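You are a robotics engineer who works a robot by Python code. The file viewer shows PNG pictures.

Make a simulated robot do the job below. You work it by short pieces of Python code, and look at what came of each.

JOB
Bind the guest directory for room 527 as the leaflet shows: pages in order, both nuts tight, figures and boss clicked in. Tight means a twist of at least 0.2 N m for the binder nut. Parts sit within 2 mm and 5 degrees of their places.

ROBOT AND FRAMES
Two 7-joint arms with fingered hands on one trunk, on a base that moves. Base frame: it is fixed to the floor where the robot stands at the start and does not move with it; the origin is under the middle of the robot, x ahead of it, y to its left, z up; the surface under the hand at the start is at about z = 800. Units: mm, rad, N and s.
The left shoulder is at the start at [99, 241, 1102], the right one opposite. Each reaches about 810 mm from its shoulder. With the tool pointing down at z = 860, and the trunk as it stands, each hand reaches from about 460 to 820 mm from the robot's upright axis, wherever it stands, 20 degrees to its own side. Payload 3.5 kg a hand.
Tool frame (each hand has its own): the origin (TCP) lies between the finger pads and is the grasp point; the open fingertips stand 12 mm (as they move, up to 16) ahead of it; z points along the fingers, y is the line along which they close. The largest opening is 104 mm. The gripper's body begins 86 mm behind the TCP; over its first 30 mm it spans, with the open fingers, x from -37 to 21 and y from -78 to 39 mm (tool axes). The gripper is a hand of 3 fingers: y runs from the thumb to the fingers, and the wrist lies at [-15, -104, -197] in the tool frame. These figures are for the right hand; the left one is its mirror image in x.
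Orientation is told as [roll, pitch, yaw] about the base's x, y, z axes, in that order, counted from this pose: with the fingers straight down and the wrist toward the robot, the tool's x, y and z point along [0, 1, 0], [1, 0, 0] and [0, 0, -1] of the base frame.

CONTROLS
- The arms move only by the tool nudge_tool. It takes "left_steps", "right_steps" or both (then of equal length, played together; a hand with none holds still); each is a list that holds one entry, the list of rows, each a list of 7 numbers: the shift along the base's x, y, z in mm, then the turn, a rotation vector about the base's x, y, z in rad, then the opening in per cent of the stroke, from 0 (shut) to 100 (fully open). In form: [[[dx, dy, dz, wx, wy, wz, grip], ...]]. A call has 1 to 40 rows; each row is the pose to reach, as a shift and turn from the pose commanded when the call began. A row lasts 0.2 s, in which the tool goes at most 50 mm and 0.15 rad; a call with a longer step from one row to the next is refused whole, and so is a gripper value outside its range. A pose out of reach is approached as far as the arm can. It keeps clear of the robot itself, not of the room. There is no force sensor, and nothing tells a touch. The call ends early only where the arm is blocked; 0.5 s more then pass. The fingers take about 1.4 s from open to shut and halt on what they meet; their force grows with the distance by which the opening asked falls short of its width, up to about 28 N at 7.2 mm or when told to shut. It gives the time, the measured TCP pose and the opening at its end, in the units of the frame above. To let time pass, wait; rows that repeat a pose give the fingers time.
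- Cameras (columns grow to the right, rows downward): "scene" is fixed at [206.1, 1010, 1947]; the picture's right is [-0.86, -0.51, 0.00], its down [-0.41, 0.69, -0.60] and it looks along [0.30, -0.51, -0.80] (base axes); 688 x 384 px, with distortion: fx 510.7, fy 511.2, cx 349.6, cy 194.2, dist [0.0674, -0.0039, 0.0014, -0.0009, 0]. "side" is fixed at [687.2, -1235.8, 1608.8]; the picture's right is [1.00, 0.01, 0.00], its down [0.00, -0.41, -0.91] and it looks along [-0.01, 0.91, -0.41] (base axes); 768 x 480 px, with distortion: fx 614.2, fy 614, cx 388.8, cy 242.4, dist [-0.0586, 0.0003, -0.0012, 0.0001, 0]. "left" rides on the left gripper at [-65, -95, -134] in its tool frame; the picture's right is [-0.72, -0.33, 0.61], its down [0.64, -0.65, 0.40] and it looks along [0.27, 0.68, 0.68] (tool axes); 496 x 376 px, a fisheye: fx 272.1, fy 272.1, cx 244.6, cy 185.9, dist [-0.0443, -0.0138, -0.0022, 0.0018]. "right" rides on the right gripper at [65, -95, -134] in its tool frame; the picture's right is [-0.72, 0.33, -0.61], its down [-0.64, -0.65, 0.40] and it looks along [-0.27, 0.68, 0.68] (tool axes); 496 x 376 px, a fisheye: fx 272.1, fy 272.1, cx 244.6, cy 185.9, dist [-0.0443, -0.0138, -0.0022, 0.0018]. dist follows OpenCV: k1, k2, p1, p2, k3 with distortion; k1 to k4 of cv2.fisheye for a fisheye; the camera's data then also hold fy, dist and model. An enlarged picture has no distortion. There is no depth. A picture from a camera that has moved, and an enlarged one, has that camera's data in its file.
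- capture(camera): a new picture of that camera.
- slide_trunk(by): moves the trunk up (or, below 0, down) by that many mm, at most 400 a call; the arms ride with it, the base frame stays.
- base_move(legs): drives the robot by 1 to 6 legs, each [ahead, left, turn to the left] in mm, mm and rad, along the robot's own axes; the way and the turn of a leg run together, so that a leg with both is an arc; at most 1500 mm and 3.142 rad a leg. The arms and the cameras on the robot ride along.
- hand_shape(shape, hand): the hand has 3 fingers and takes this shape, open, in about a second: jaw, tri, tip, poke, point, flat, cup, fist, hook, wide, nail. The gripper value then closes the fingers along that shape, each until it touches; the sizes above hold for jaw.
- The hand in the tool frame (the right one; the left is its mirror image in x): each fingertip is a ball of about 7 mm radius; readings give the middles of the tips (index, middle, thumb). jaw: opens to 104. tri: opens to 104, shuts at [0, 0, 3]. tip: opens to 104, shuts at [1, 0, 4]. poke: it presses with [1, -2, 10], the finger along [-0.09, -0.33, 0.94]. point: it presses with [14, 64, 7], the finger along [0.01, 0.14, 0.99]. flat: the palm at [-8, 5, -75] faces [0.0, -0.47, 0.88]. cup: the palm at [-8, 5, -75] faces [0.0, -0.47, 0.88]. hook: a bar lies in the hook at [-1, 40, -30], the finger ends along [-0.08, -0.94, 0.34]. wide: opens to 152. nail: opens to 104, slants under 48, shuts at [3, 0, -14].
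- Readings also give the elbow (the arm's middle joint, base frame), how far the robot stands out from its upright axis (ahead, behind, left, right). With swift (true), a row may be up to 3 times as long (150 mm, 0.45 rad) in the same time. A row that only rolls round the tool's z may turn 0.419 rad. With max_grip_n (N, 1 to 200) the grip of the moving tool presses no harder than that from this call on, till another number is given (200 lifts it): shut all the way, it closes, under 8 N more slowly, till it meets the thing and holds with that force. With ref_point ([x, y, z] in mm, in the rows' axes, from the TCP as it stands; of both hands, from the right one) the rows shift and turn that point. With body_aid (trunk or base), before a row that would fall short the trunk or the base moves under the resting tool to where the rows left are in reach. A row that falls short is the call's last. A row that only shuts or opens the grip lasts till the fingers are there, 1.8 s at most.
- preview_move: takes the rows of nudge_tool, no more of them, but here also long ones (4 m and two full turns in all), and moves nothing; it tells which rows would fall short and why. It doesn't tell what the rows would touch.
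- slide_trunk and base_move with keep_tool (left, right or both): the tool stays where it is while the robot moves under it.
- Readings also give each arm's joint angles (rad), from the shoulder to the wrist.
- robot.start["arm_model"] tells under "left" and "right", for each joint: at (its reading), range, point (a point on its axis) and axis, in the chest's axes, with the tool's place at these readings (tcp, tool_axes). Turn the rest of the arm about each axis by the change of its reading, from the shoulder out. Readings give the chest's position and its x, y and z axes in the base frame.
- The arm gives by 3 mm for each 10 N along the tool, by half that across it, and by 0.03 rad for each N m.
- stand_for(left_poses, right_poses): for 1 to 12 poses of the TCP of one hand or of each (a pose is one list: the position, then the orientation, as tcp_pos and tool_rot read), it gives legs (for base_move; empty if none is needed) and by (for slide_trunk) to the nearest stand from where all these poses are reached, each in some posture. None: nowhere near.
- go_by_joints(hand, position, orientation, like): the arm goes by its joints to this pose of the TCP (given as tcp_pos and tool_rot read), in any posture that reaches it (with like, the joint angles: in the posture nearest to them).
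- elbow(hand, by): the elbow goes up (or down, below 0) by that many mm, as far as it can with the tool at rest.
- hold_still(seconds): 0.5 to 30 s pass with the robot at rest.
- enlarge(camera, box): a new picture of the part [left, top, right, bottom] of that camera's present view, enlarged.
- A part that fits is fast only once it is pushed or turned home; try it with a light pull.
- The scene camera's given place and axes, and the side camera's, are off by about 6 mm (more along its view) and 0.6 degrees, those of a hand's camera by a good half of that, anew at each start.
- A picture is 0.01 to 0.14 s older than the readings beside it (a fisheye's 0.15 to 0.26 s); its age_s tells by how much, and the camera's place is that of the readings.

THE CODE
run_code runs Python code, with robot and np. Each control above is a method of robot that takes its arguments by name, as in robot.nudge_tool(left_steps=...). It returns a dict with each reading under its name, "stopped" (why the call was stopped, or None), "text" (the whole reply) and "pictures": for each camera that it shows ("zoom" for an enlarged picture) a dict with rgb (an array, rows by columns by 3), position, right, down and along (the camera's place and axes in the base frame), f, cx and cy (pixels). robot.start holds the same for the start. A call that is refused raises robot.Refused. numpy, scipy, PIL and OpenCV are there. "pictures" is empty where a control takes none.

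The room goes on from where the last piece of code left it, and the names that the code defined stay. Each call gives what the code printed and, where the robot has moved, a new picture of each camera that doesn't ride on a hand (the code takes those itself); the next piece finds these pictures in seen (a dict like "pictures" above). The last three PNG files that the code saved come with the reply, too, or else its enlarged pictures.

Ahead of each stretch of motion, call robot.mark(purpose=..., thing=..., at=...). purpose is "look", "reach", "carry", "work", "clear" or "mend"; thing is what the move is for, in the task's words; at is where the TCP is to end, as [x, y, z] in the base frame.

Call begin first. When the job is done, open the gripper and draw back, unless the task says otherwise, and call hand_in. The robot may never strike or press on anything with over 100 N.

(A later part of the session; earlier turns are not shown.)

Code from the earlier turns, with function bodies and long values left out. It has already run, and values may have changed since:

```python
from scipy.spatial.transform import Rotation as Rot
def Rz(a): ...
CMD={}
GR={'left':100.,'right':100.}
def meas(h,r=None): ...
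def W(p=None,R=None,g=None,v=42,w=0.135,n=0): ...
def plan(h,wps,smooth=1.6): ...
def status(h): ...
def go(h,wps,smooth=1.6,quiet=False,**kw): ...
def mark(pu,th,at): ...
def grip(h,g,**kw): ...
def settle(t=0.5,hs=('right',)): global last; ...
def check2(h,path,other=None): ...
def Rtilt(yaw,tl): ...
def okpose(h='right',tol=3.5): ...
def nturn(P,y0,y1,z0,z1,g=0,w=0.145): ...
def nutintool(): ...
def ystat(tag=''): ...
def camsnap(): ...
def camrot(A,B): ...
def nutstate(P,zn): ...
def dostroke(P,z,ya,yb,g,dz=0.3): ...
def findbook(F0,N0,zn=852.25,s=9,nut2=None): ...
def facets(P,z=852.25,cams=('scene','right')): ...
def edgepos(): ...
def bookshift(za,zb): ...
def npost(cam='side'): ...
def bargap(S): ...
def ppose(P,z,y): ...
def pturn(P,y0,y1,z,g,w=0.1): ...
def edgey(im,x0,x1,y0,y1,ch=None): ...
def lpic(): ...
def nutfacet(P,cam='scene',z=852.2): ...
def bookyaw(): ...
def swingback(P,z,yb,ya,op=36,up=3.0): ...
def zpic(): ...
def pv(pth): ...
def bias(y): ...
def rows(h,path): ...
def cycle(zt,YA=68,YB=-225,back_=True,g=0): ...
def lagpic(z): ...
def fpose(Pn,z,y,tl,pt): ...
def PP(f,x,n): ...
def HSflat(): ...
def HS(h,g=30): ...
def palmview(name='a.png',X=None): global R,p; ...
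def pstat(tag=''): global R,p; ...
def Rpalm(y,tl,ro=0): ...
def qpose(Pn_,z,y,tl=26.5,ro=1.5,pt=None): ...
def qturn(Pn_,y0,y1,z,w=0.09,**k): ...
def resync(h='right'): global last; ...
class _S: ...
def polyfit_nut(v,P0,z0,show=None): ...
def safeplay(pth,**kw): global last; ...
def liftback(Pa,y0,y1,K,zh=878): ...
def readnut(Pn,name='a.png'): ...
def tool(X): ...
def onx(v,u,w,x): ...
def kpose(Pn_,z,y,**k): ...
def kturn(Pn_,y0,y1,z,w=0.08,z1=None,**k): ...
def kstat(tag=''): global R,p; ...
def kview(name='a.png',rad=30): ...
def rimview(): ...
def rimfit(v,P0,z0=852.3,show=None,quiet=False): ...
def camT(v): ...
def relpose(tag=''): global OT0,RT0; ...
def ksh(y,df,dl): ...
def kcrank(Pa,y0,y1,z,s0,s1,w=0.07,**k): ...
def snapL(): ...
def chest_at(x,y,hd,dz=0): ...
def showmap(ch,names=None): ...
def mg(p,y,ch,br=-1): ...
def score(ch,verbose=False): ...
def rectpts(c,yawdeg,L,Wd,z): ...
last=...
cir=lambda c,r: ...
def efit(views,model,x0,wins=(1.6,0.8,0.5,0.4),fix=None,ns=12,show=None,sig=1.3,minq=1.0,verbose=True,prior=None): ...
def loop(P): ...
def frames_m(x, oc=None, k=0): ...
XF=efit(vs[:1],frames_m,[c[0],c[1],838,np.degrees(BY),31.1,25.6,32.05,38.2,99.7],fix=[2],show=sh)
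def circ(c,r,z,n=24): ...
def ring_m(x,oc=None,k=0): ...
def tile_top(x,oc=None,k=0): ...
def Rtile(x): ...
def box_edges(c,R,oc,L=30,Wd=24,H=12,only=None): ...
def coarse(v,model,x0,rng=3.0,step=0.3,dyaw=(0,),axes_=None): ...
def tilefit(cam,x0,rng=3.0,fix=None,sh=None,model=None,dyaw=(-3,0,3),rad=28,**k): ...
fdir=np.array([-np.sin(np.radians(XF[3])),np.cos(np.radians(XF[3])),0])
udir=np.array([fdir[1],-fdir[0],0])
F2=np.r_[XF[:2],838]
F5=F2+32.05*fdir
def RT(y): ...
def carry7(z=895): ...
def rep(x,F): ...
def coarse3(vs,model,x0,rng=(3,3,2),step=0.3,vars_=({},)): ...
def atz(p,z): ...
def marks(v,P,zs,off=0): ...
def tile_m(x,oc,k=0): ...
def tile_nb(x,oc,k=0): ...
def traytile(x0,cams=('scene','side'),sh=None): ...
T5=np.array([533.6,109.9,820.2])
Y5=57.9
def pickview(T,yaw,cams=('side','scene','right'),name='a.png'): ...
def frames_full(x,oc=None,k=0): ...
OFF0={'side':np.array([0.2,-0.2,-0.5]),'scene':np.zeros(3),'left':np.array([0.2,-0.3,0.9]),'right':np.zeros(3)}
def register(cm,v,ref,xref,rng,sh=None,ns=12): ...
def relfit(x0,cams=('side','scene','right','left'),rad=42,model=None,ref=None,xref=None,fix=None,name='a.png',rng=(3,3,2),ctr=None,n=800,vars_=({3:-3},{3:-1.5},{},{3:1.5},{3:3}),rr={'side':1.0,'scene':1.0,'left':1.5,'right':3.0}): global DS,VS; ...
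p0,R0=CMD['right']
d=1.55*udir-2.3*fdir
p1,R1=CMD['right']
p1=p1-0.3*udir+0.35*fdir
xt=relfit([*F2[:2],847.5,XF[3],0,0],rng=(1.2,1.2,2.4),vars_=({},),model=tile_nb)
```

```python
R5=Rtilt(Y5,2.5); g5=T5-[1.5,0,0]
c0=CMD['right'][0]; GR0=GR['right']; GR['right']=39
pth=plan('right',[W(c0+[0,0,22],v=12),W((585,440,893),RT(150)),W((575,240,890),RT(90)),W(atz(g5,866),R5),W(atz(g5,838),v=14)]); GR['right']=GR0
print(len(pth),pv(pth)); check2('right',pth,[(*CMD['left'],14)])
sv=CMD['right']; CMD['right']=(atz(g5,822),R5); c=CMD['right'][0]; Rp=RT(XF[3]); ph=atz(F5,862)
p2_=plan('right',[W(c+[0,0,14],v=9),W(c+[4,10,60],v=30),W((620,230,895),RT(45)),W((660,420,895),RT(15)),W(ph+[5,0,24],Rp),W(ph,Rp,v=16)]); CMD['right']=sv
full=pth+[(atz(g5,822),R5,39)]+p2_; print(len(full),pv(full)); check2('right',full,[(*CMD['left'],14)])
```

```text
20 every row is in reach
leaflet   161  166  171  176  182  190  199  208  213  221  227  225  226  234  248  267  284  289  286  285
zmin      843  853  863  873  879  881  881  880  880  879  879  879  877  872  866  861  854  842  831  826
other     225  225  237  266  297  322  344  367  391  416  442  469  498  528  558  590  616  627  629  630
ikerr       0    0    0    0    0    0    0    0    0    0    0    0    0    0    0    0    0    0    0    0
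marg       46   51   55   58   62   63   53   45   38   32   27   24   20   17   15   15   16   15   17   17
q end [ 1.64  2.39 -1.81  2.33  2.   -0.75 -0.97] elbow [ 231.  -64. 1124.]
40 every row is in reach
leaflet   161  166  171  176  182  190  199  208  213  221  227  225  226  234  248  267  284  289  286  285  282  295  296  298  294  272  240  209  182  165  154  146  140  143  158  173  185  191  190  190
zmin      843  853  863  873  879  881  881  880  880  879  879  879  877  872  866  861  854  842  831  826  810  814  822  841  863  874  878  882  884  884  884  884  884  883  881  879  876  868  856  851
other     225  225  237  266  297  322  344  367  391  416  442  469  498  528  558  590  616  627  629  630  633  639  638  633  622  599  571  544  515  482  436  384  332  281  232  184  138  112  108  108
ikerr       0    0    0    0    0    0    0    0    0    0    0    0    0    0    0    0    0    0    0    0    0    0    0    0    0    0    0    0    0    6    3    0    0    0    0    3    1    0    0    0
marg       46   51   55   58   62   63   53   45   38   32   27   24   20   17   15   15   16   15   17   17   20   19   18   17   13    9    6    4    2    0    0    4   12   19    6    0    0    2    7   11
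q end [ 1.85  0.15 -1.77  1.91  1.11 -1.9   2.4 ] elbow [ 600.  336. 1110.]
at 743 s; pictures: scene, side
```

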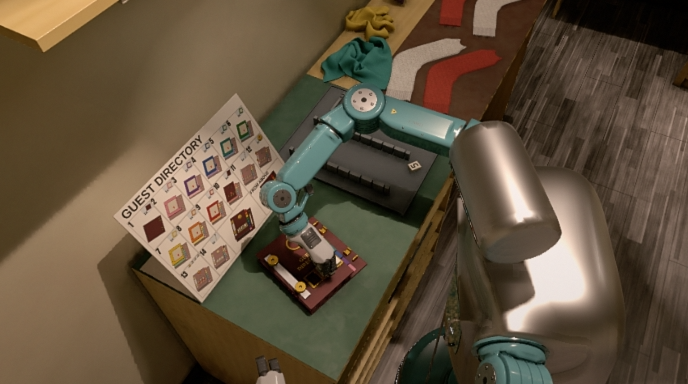

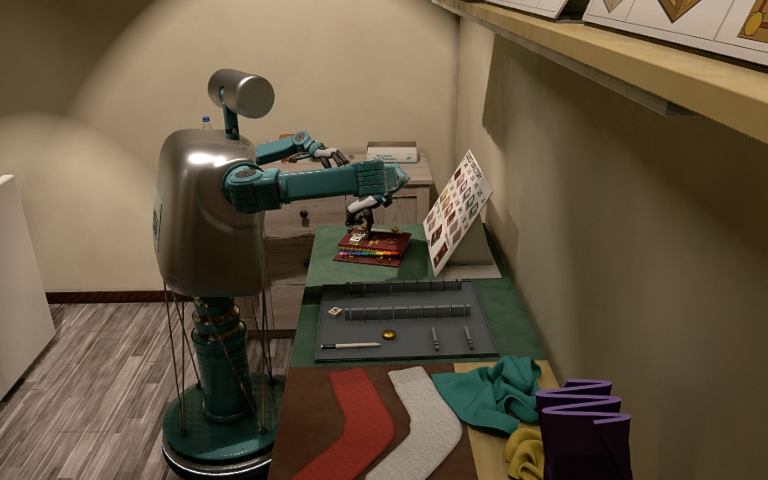

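```python
mark('clear','figure 2',c0+[0,0,22]); ok=safeplay([(c0-[0,0,1],CMD['right'][1],39)],max_grip_n=5)
mark('reach','figure 5',atz(g5,822))
ok=safeplay(pth); settle(0.5); okpose()
xr=pickview(T5,Y5)
```

```text
right t=748.7 tcp [533.2 109.6 837.9] err [ 1.1 -0.3 -0.1] rot err mrad [ 3.91 -0.09  1.54] w 38.8 
   q [ 2.04  2.48 -1.92  2.31  1.8  -1.06 -0.84] elbow [211.0, -52.1, 1040.3] tips [[-0.3, 27.8, 3.6], [-8.7, -3.9, -47.6], [0.1, -28.4, 2.6]] stopped None
  fit [532.16 108.81 820.61  57.71   0.     0.  ] med res 0.033 inl 0.93 n 68
tile - tcp [ -1.04  -0.79 -17.29] in level tool axes [ 0.46 -1.22 17.29]
at 749 s; pictures: scene, side, a.png
```

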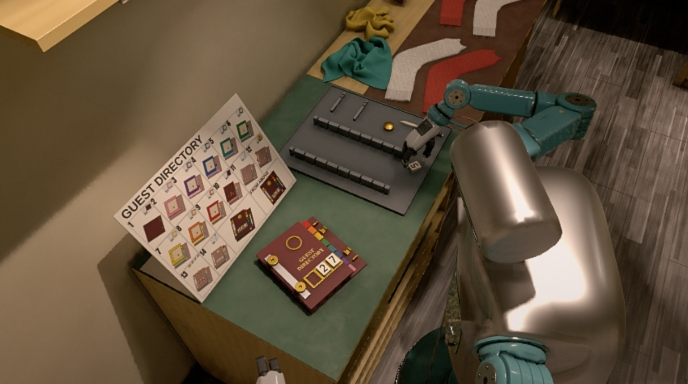

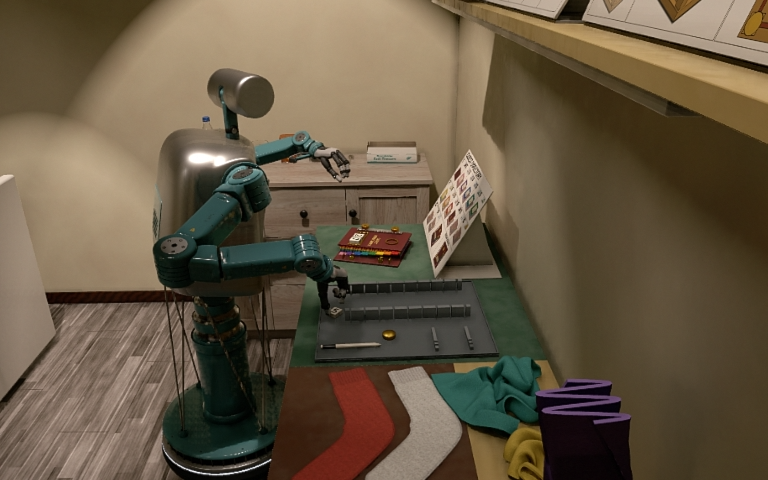

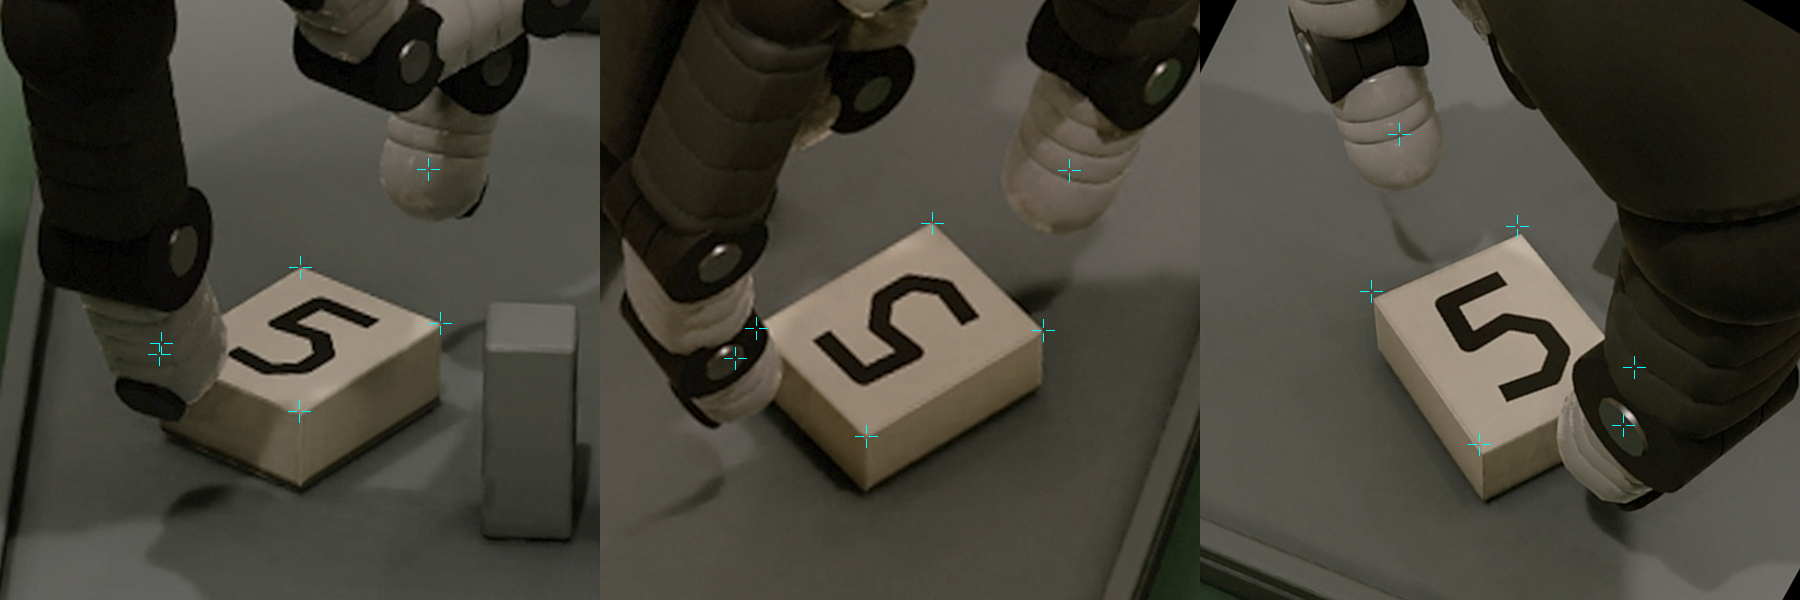

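```python
e5=np.array([np.cos(np.radians(Y5)),np.sin(np.radians(Y5)),0]); g5b=g5-1.0*e5
go('right',[W(atz(g5b,822.3),v=7)],smooth=1.0,quiet=True); grip('right',0,max_grip_n=5,quiet=True); settle(0.5)
xr=pickview(T5,Y5); p,R=meas('right'); tin=(xr[:3]-p)@R; print(tin)
yp=Y5+(XF[3]-xr[3]); Rp=RT(yp); ph=atz(F5,860)-Rp@tin-[1.8,1.0,0]; c=CMD['right'][0]
pth=plan('right',[W(c+[0,0,14],v=9),W(c+[6,10,60],v=30),W((640,230,893),RT(48)),W((665,430,893),RT(15)),W(ph+[8,-4,24],Rp),W(ph,Rp,v=16)])
print(len(pth),ph,yp,pv(pth)); check2('right',pth,[(*CMD['left'],14)])
```

```text
right t=751.9 tcp [532.7 109.5 822.6] err [1.13 0.45 0.3 ] rot err mrad [2.75 1.81 1.59] w 20.9 
   q [ 1.9   2.44 -1.94  2.3   1.84 -0.91 -0.9 ] elbow [221.5, -59.2, 1069.8] tips [[0.4, 18.1, 5.2], [-9.3, -3.3, -55.1], [-0.6, -22.0, 2.3]] stopped None
  fit [530.39 108.16 821.92  57.73   0.     0.  ] med res 0.040 inl 0.89 n 64
tile - tcp [-2.31 -1.34 -0.68] in level tool axes [ 1.25 -2.36  0.68]
[ 1.25 -2.38  0.57]
19 [579.15 559.74 860.68] -13.968633663101322 every row is in reach
leaflet   296  297  298  292  266  232  198  169  151  143  138  133  136  151  167  182  189  189  189
zmin      814  823  842  865  874  877  880  882  882  882  882  882  881  879  877  874  866  855  850
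other     640  638  633  622  599  573  549  522  488  443  388  334  282  234  187  143  118  112  110
ikerr       0    0    0    0    0    0    0    0    0    0    0    0    0    0    0    0    0    0    0
marg       13   14   14   15   12   11   12   12    7    5    8   14   21   18    6    1    2    7   11
q end [ 1.84  0.17 -1.77  1.92  1.09 -1.9   2.4 ] elbow [ 601.  333. 1109.]
at 752 s; pictures: scene, side, a.png
```

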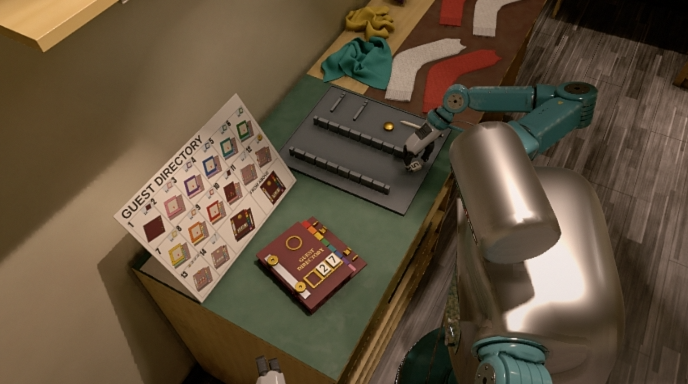

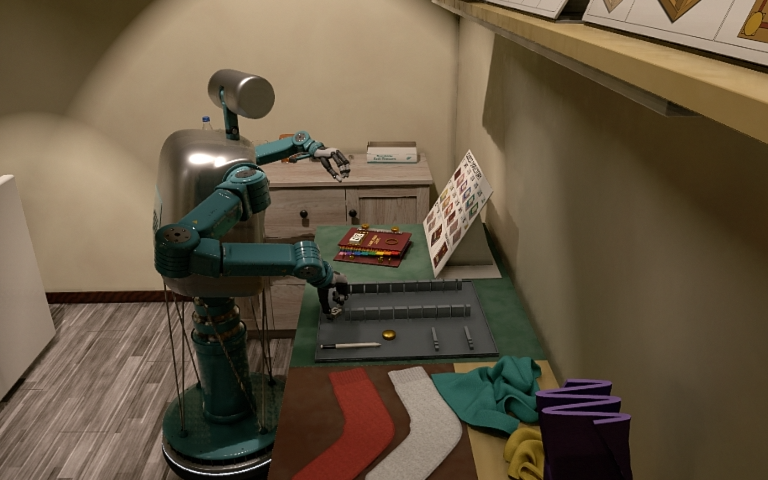

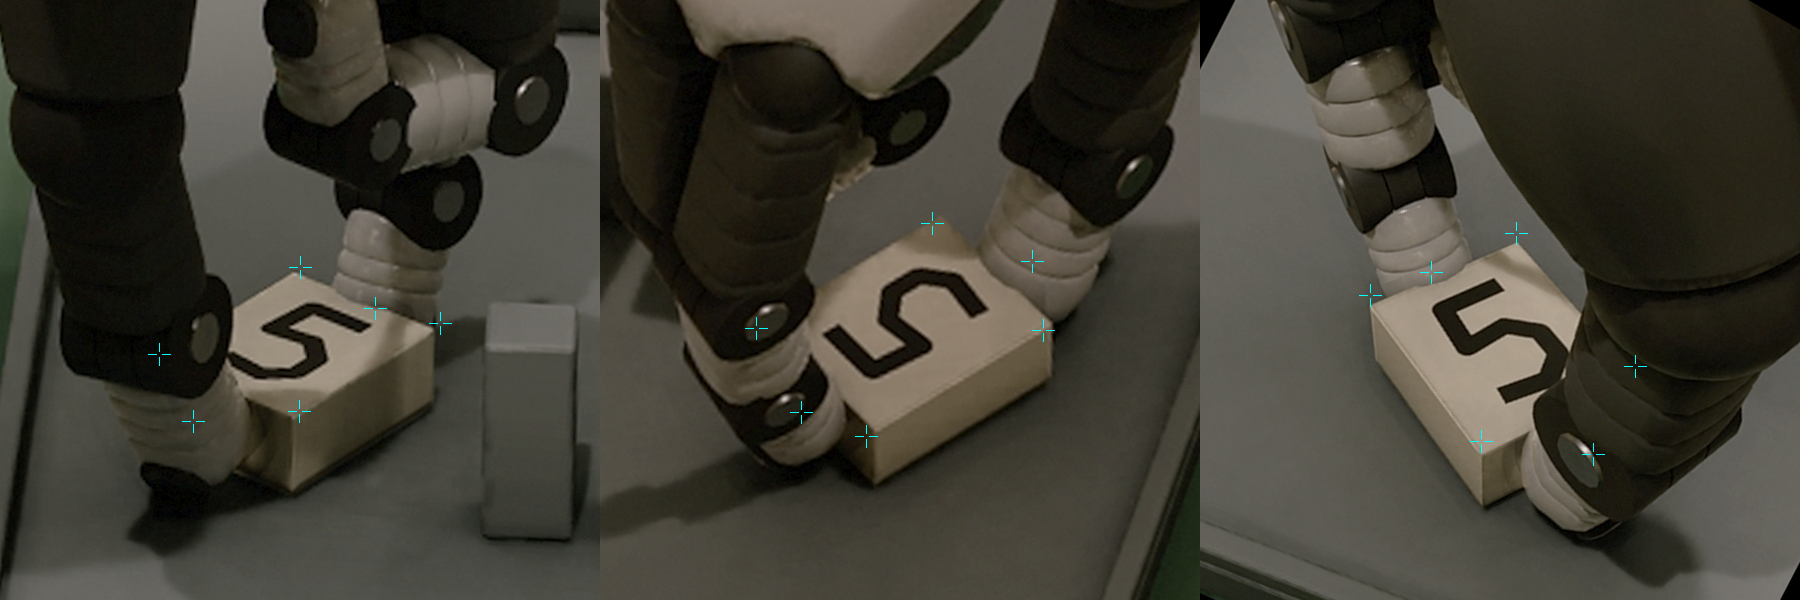

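```python
mark('carry','figure 5',atz(ph,849))
ok=safeplay(pth[:3]); print(last['right_grip_width'])
if ok and last['right_grip_width']>17:
    ok=safeplay(pth[3:]); settle(0.6); okpose()
OFF0['left']=np.array([0.5,-0.1,0.8])
xt=relfit([*F5[:2],859.3,XF[3],0,0],rng=(4.2,4.2,2)); rep(xt,F5)
```

```text
20.8
right t=757.4 tcp [581.4 560.3 860.4] err [ 2.25  0.56 -0.28] rot err mrad [-0.09 -0.36 -1.2 ] w 20.9 
   q [ 1.89  0.15 -1.82  1.92  1.14 -1.84  2.43] elbow [601.5, 336.8, 1122.3] tips [[0.4, 18.1, 5.2], [-9.1, -3.0, -56.9], [-0.8, -21.8, 3.0]] stopped None
  offsets {'side': [0.18, -0.27, -0.65], 'scene': [0.43, -0.32, 0.28], 'right': [-2.19, -2.41, 1.91], 'left': [0.31, -0.14, 0.79]}
  fit [579.91 562.08 857.73 -14.91   1.27   1.37] med res 0.101 inl 0.72 n 261
rel frame: du 1.03 dl -0.20 bottom above frame top 7.73  dyaw -0.77  lean u 1.6 l -0.9
at 757 s; pictures: scene, side, a.png
```

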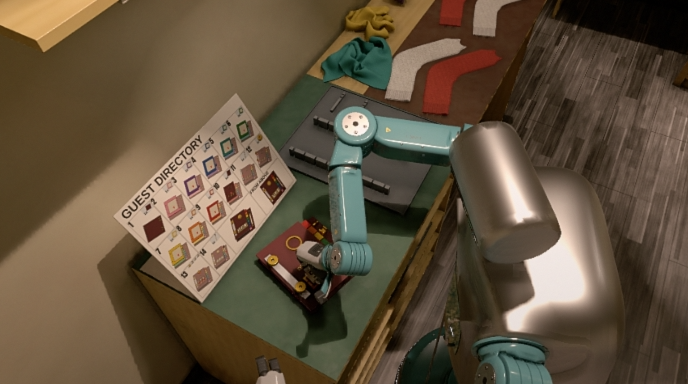

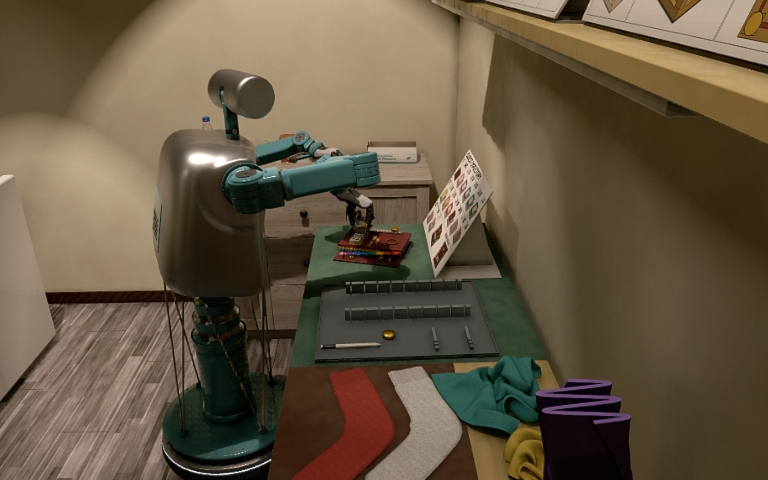

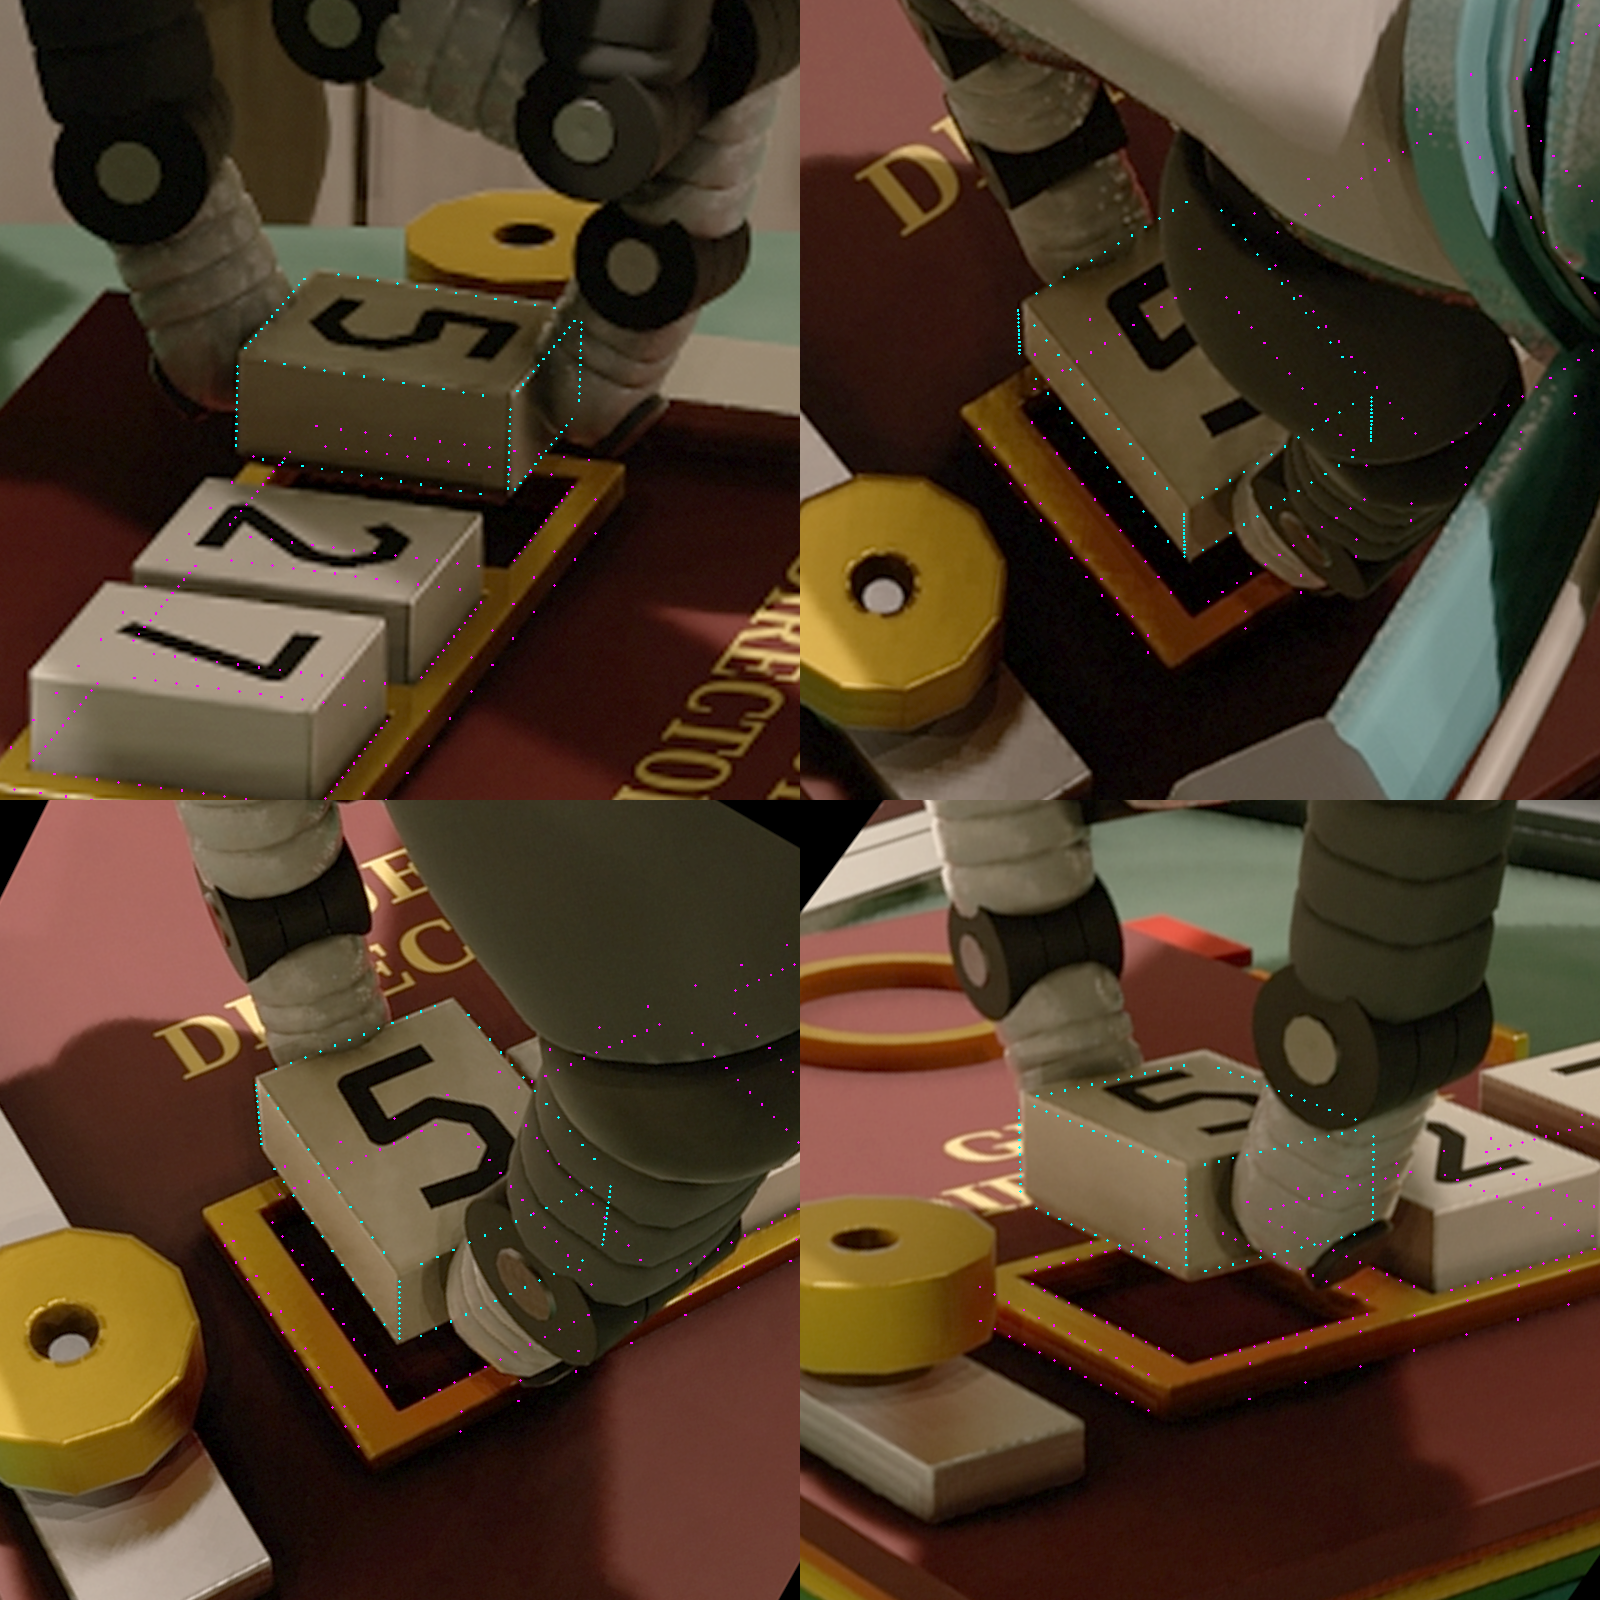

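```python
p0,R0=CMD['right']; d=-0.8*udir+0.1*fdir; R1=Rz(np.radians(0.7))@R0
go('right',[W(p0+d+[0,0,-4],R1,v=4),W(p0+d+[0,0,-10],v=4)],smooth=1.0,quiet=True); settle(0.5)
xt=relfit([*F5[:2],848.3,XF[3],0.5,0.5],rng=(1.5,1.5,1.5),vars_=({},),model=tile_nb,rr={'side':0.5,'scene':0.25,'left':1.0,'right':3.0}); rep(xt,F5)
```

```text
right t=759.0 tcp [578.8 560.2 850.7] err [0.4  0.17 0.02] rot err mrad [ 0.38  1.59 -1.42] w 22.1 
   q [ 1.88  0.15 -1.84  1.92  1.11 -1.83  2.43] elbow [600.7, 337.3, 1116.3] tips [[-0.3, 17.8, 4.3], [-9.1, -3.0, -56.9], [-1.5, -22.3, 3.6]] stopped None
  offsets {'side': [0.14, -0.2, -0.49], 'scene': [-0.24, -0.14, -0.02], 'right': [-1.76, -0.81, 1.12], 'left': [0.39, -0.1, 0.82]}
  fit [578.36 561.48 848.59 -13.91   0.6    0.83] med res 0.134 inl 0.66 n 209
rel frame: du -0.33 dl -1.15 bottom above frame top -1.41  dyaw 0.23  lean u 0.9 l -0.4
at 759 s; pictures: scene, side, a.png
```

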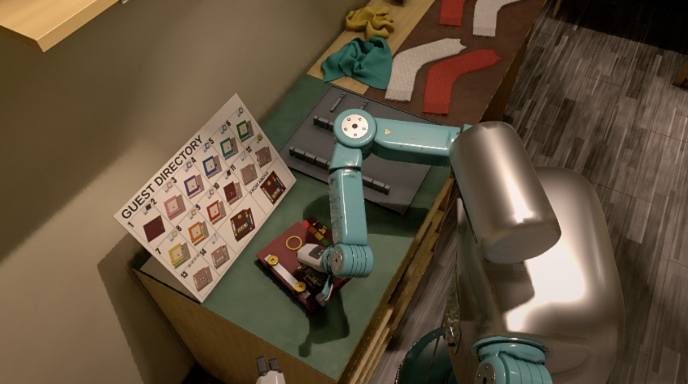

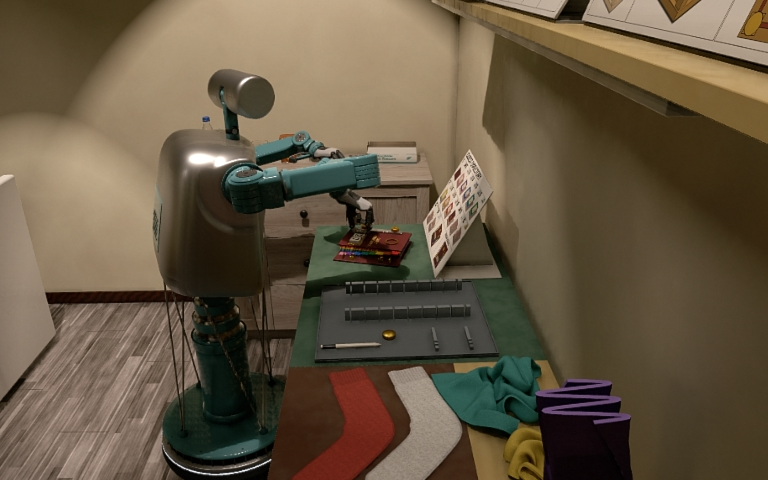

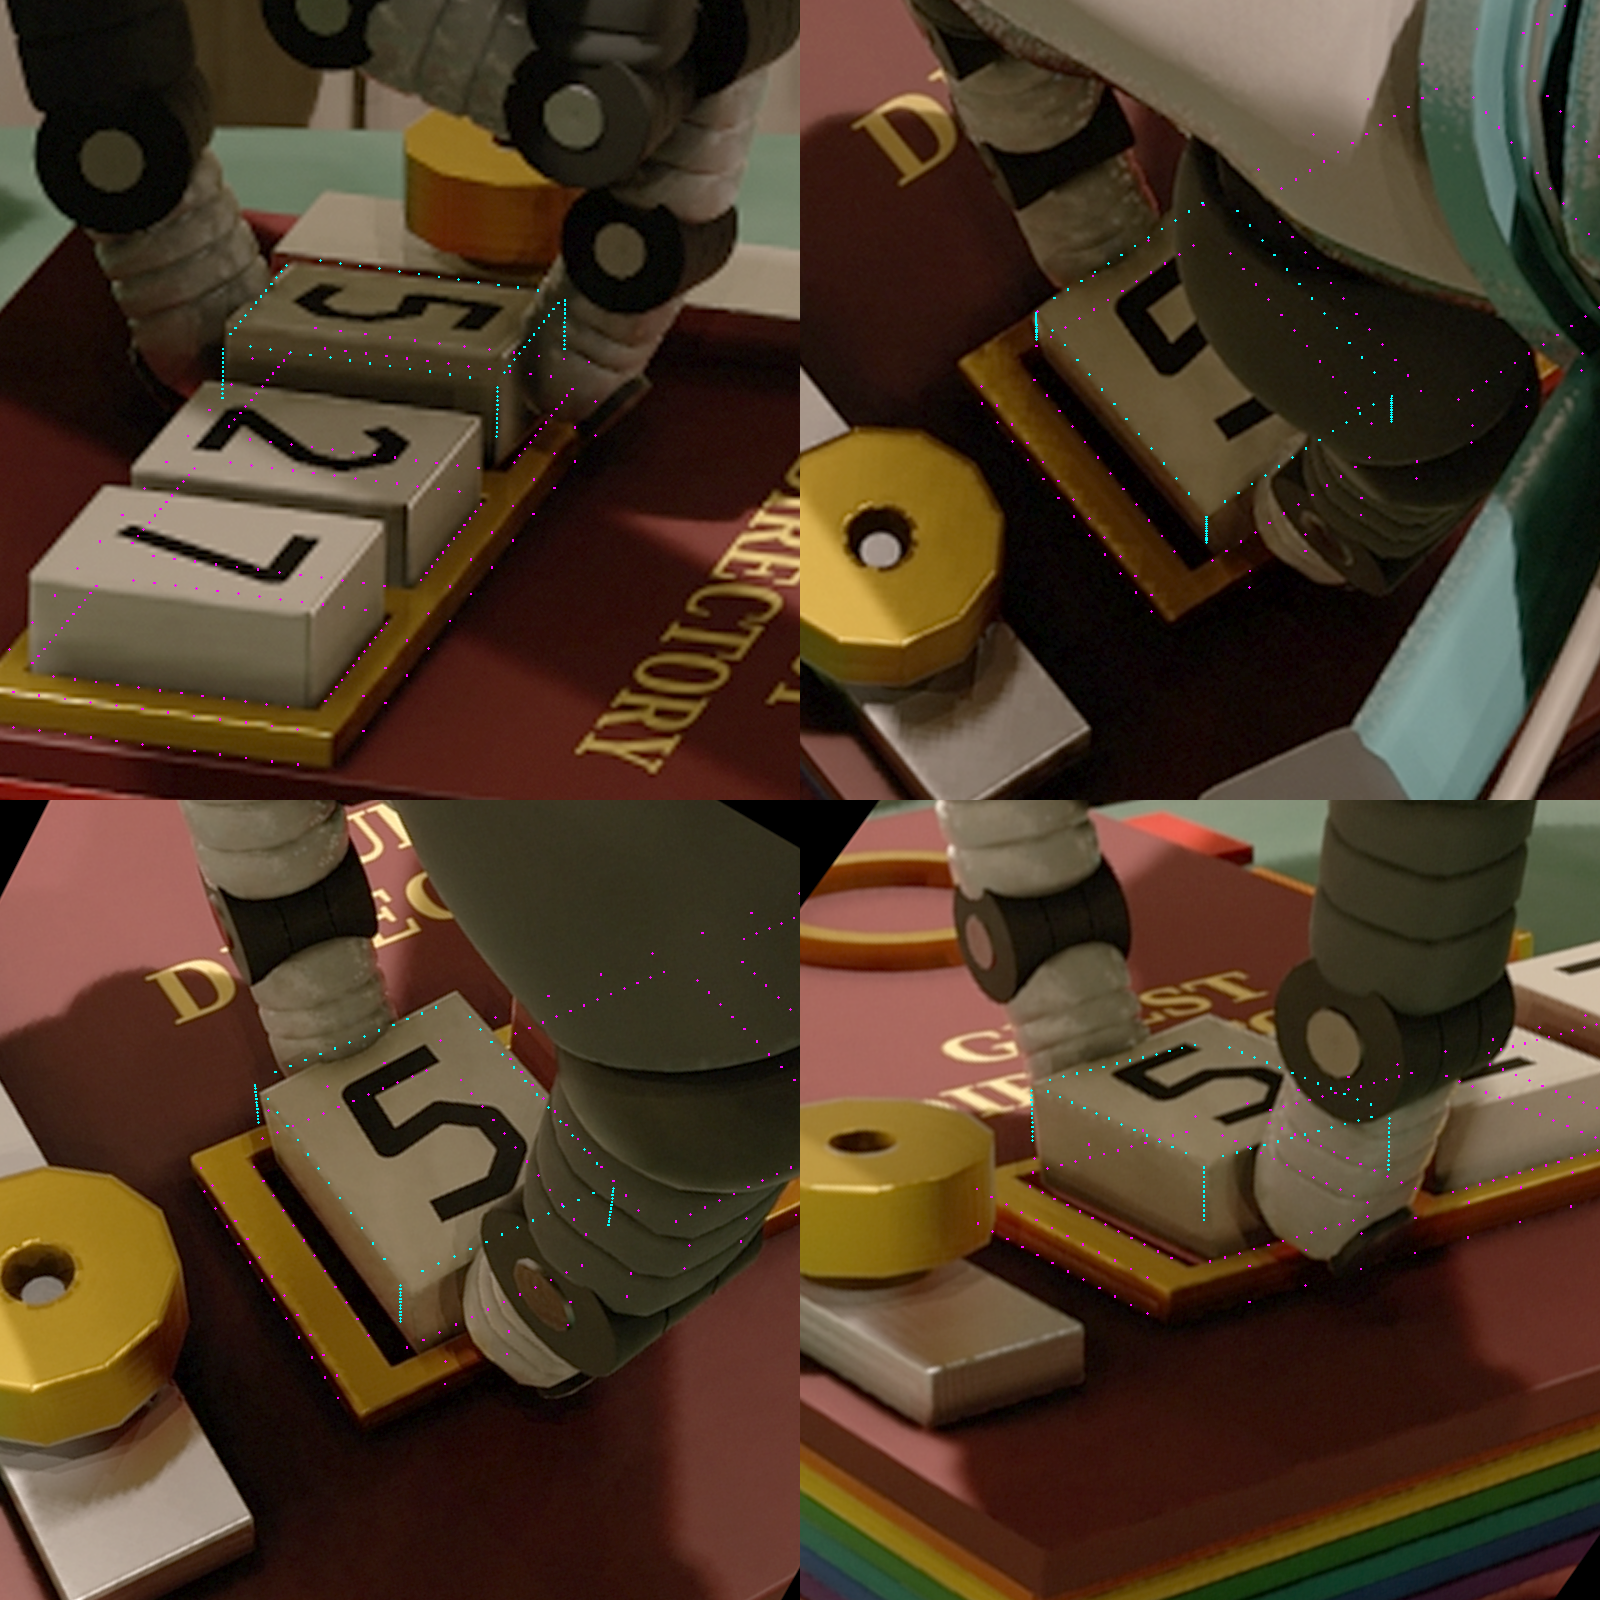

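```python
def leanv(a): return {4:-a*udir[0],5:-a*udir[1]}   # top leans towards +l by a degrees
xt=relfit([*(F5-0.8*fdir)[:2],849,XF[3],0,0],rng=(1.2,1.2,1.2),vars_=[leanv(a) for a in (3,5,7,9,11)],model=tile_nb,rr={'side':0.5,'scene':0.25,'left':1.0,'right':3.0}); rep(xt,F5)
```

```text
offsets {'side': [-0.01, -0.37, -0.84], 'scene': [-0.09, -0.08, 0.0], 'right': [-1.98, -0.79, 1.09], 'left': [0.38, -0.11, 0.83]}
  fit [578.44 561.7  850.08 -12.66  -6.29   1.25] med res 0.103 inl 0.74 n 246
rel frame: du -0.31 dl -0.92 bottom above frame top 0.08  dyaw 1.49  lean u -0.3 l 6.4
at 759 s; pictures: a.png
```

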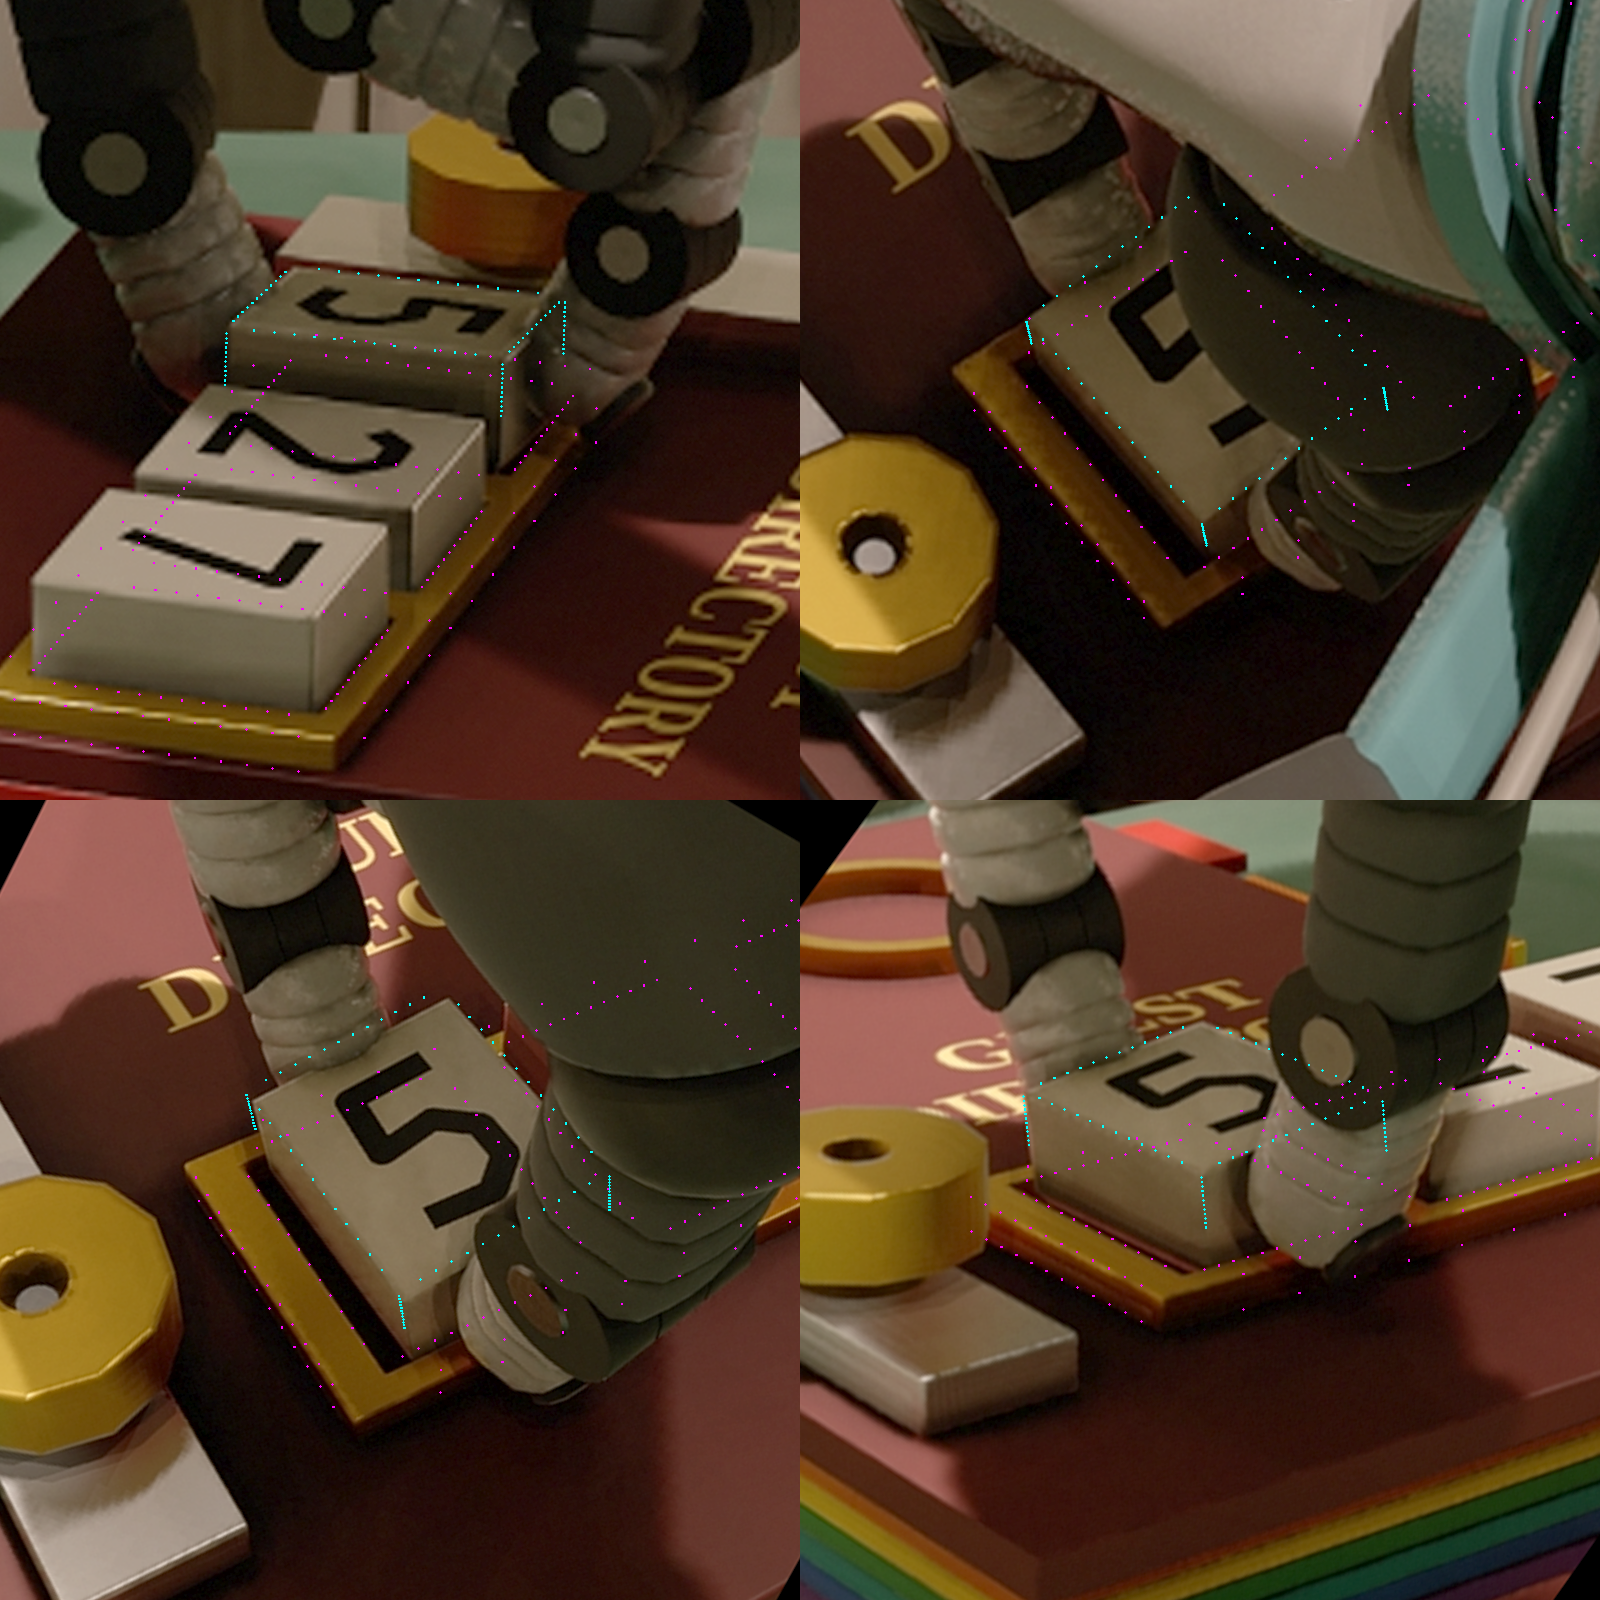

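```python
p1,R1=CMD['right']; R2_=Rz(np.radians(-0.8))@Rot.from_rotvec(np.radians(6)*udir).as_matrix()@R1; p2=p1+1.0*fdir+0.2*udir
mark('mend','figure 5',p2-[0,0,1])
pth=plan('right',[W(p2+[0,0,2.5],R2_,n=2)],smooth=0.8); print(len(pth),pv(pth+[(p2-[0,0,5],R2_,0)]))
ok=safeplay(pth); settle(0.5)
xt=relfit([*F5[:2],851.5,XF[3],0,0],rng=(1.2,1.2,1.5),vars_=[leanv(a) for a in (-2,0,2,4,6)],model=tile_nb,rr={'side':0.5,'scene':0.25,'left':1.0,'right':3.0}); rep(xt,F5)
```

```text
3 every row is in reach
right t=760.5 tcp [579.6 562.3 852.7] err [ 0.76  1.35 -0.48] rot err mrad [ 2.11 -0.55  0.29] w 20.9 
   q [ 1.88  0.19 -1.85  1.99  1.05 -1.8   2.52] elbow [602.8, 327.4, 1118.9] tips [[-0.3, 17.8, 4.3], [-9.1, -3.0, -56.9], [0.9, -22.9, 4.1]] stopped None
  offsets {'side': [0.23, -0.17, -0.43], 'scene': [0.35, 0.01, 0.11], 'right': [-0.24, -1.98, 0.42], 'left': [0.46, -0.03, 0.77]}
  fit [579.2  563.28 850.84 -14.61   5.22  -2.3 ] med res 0.126 inl 0.74 n 222
rel frame: du 0.04 dl 0.80 bottom above frame top 0.84  dyaw -0.47  lean u -1.0 l -5.6
at 761 s; pictures: scene, side, a.png
```

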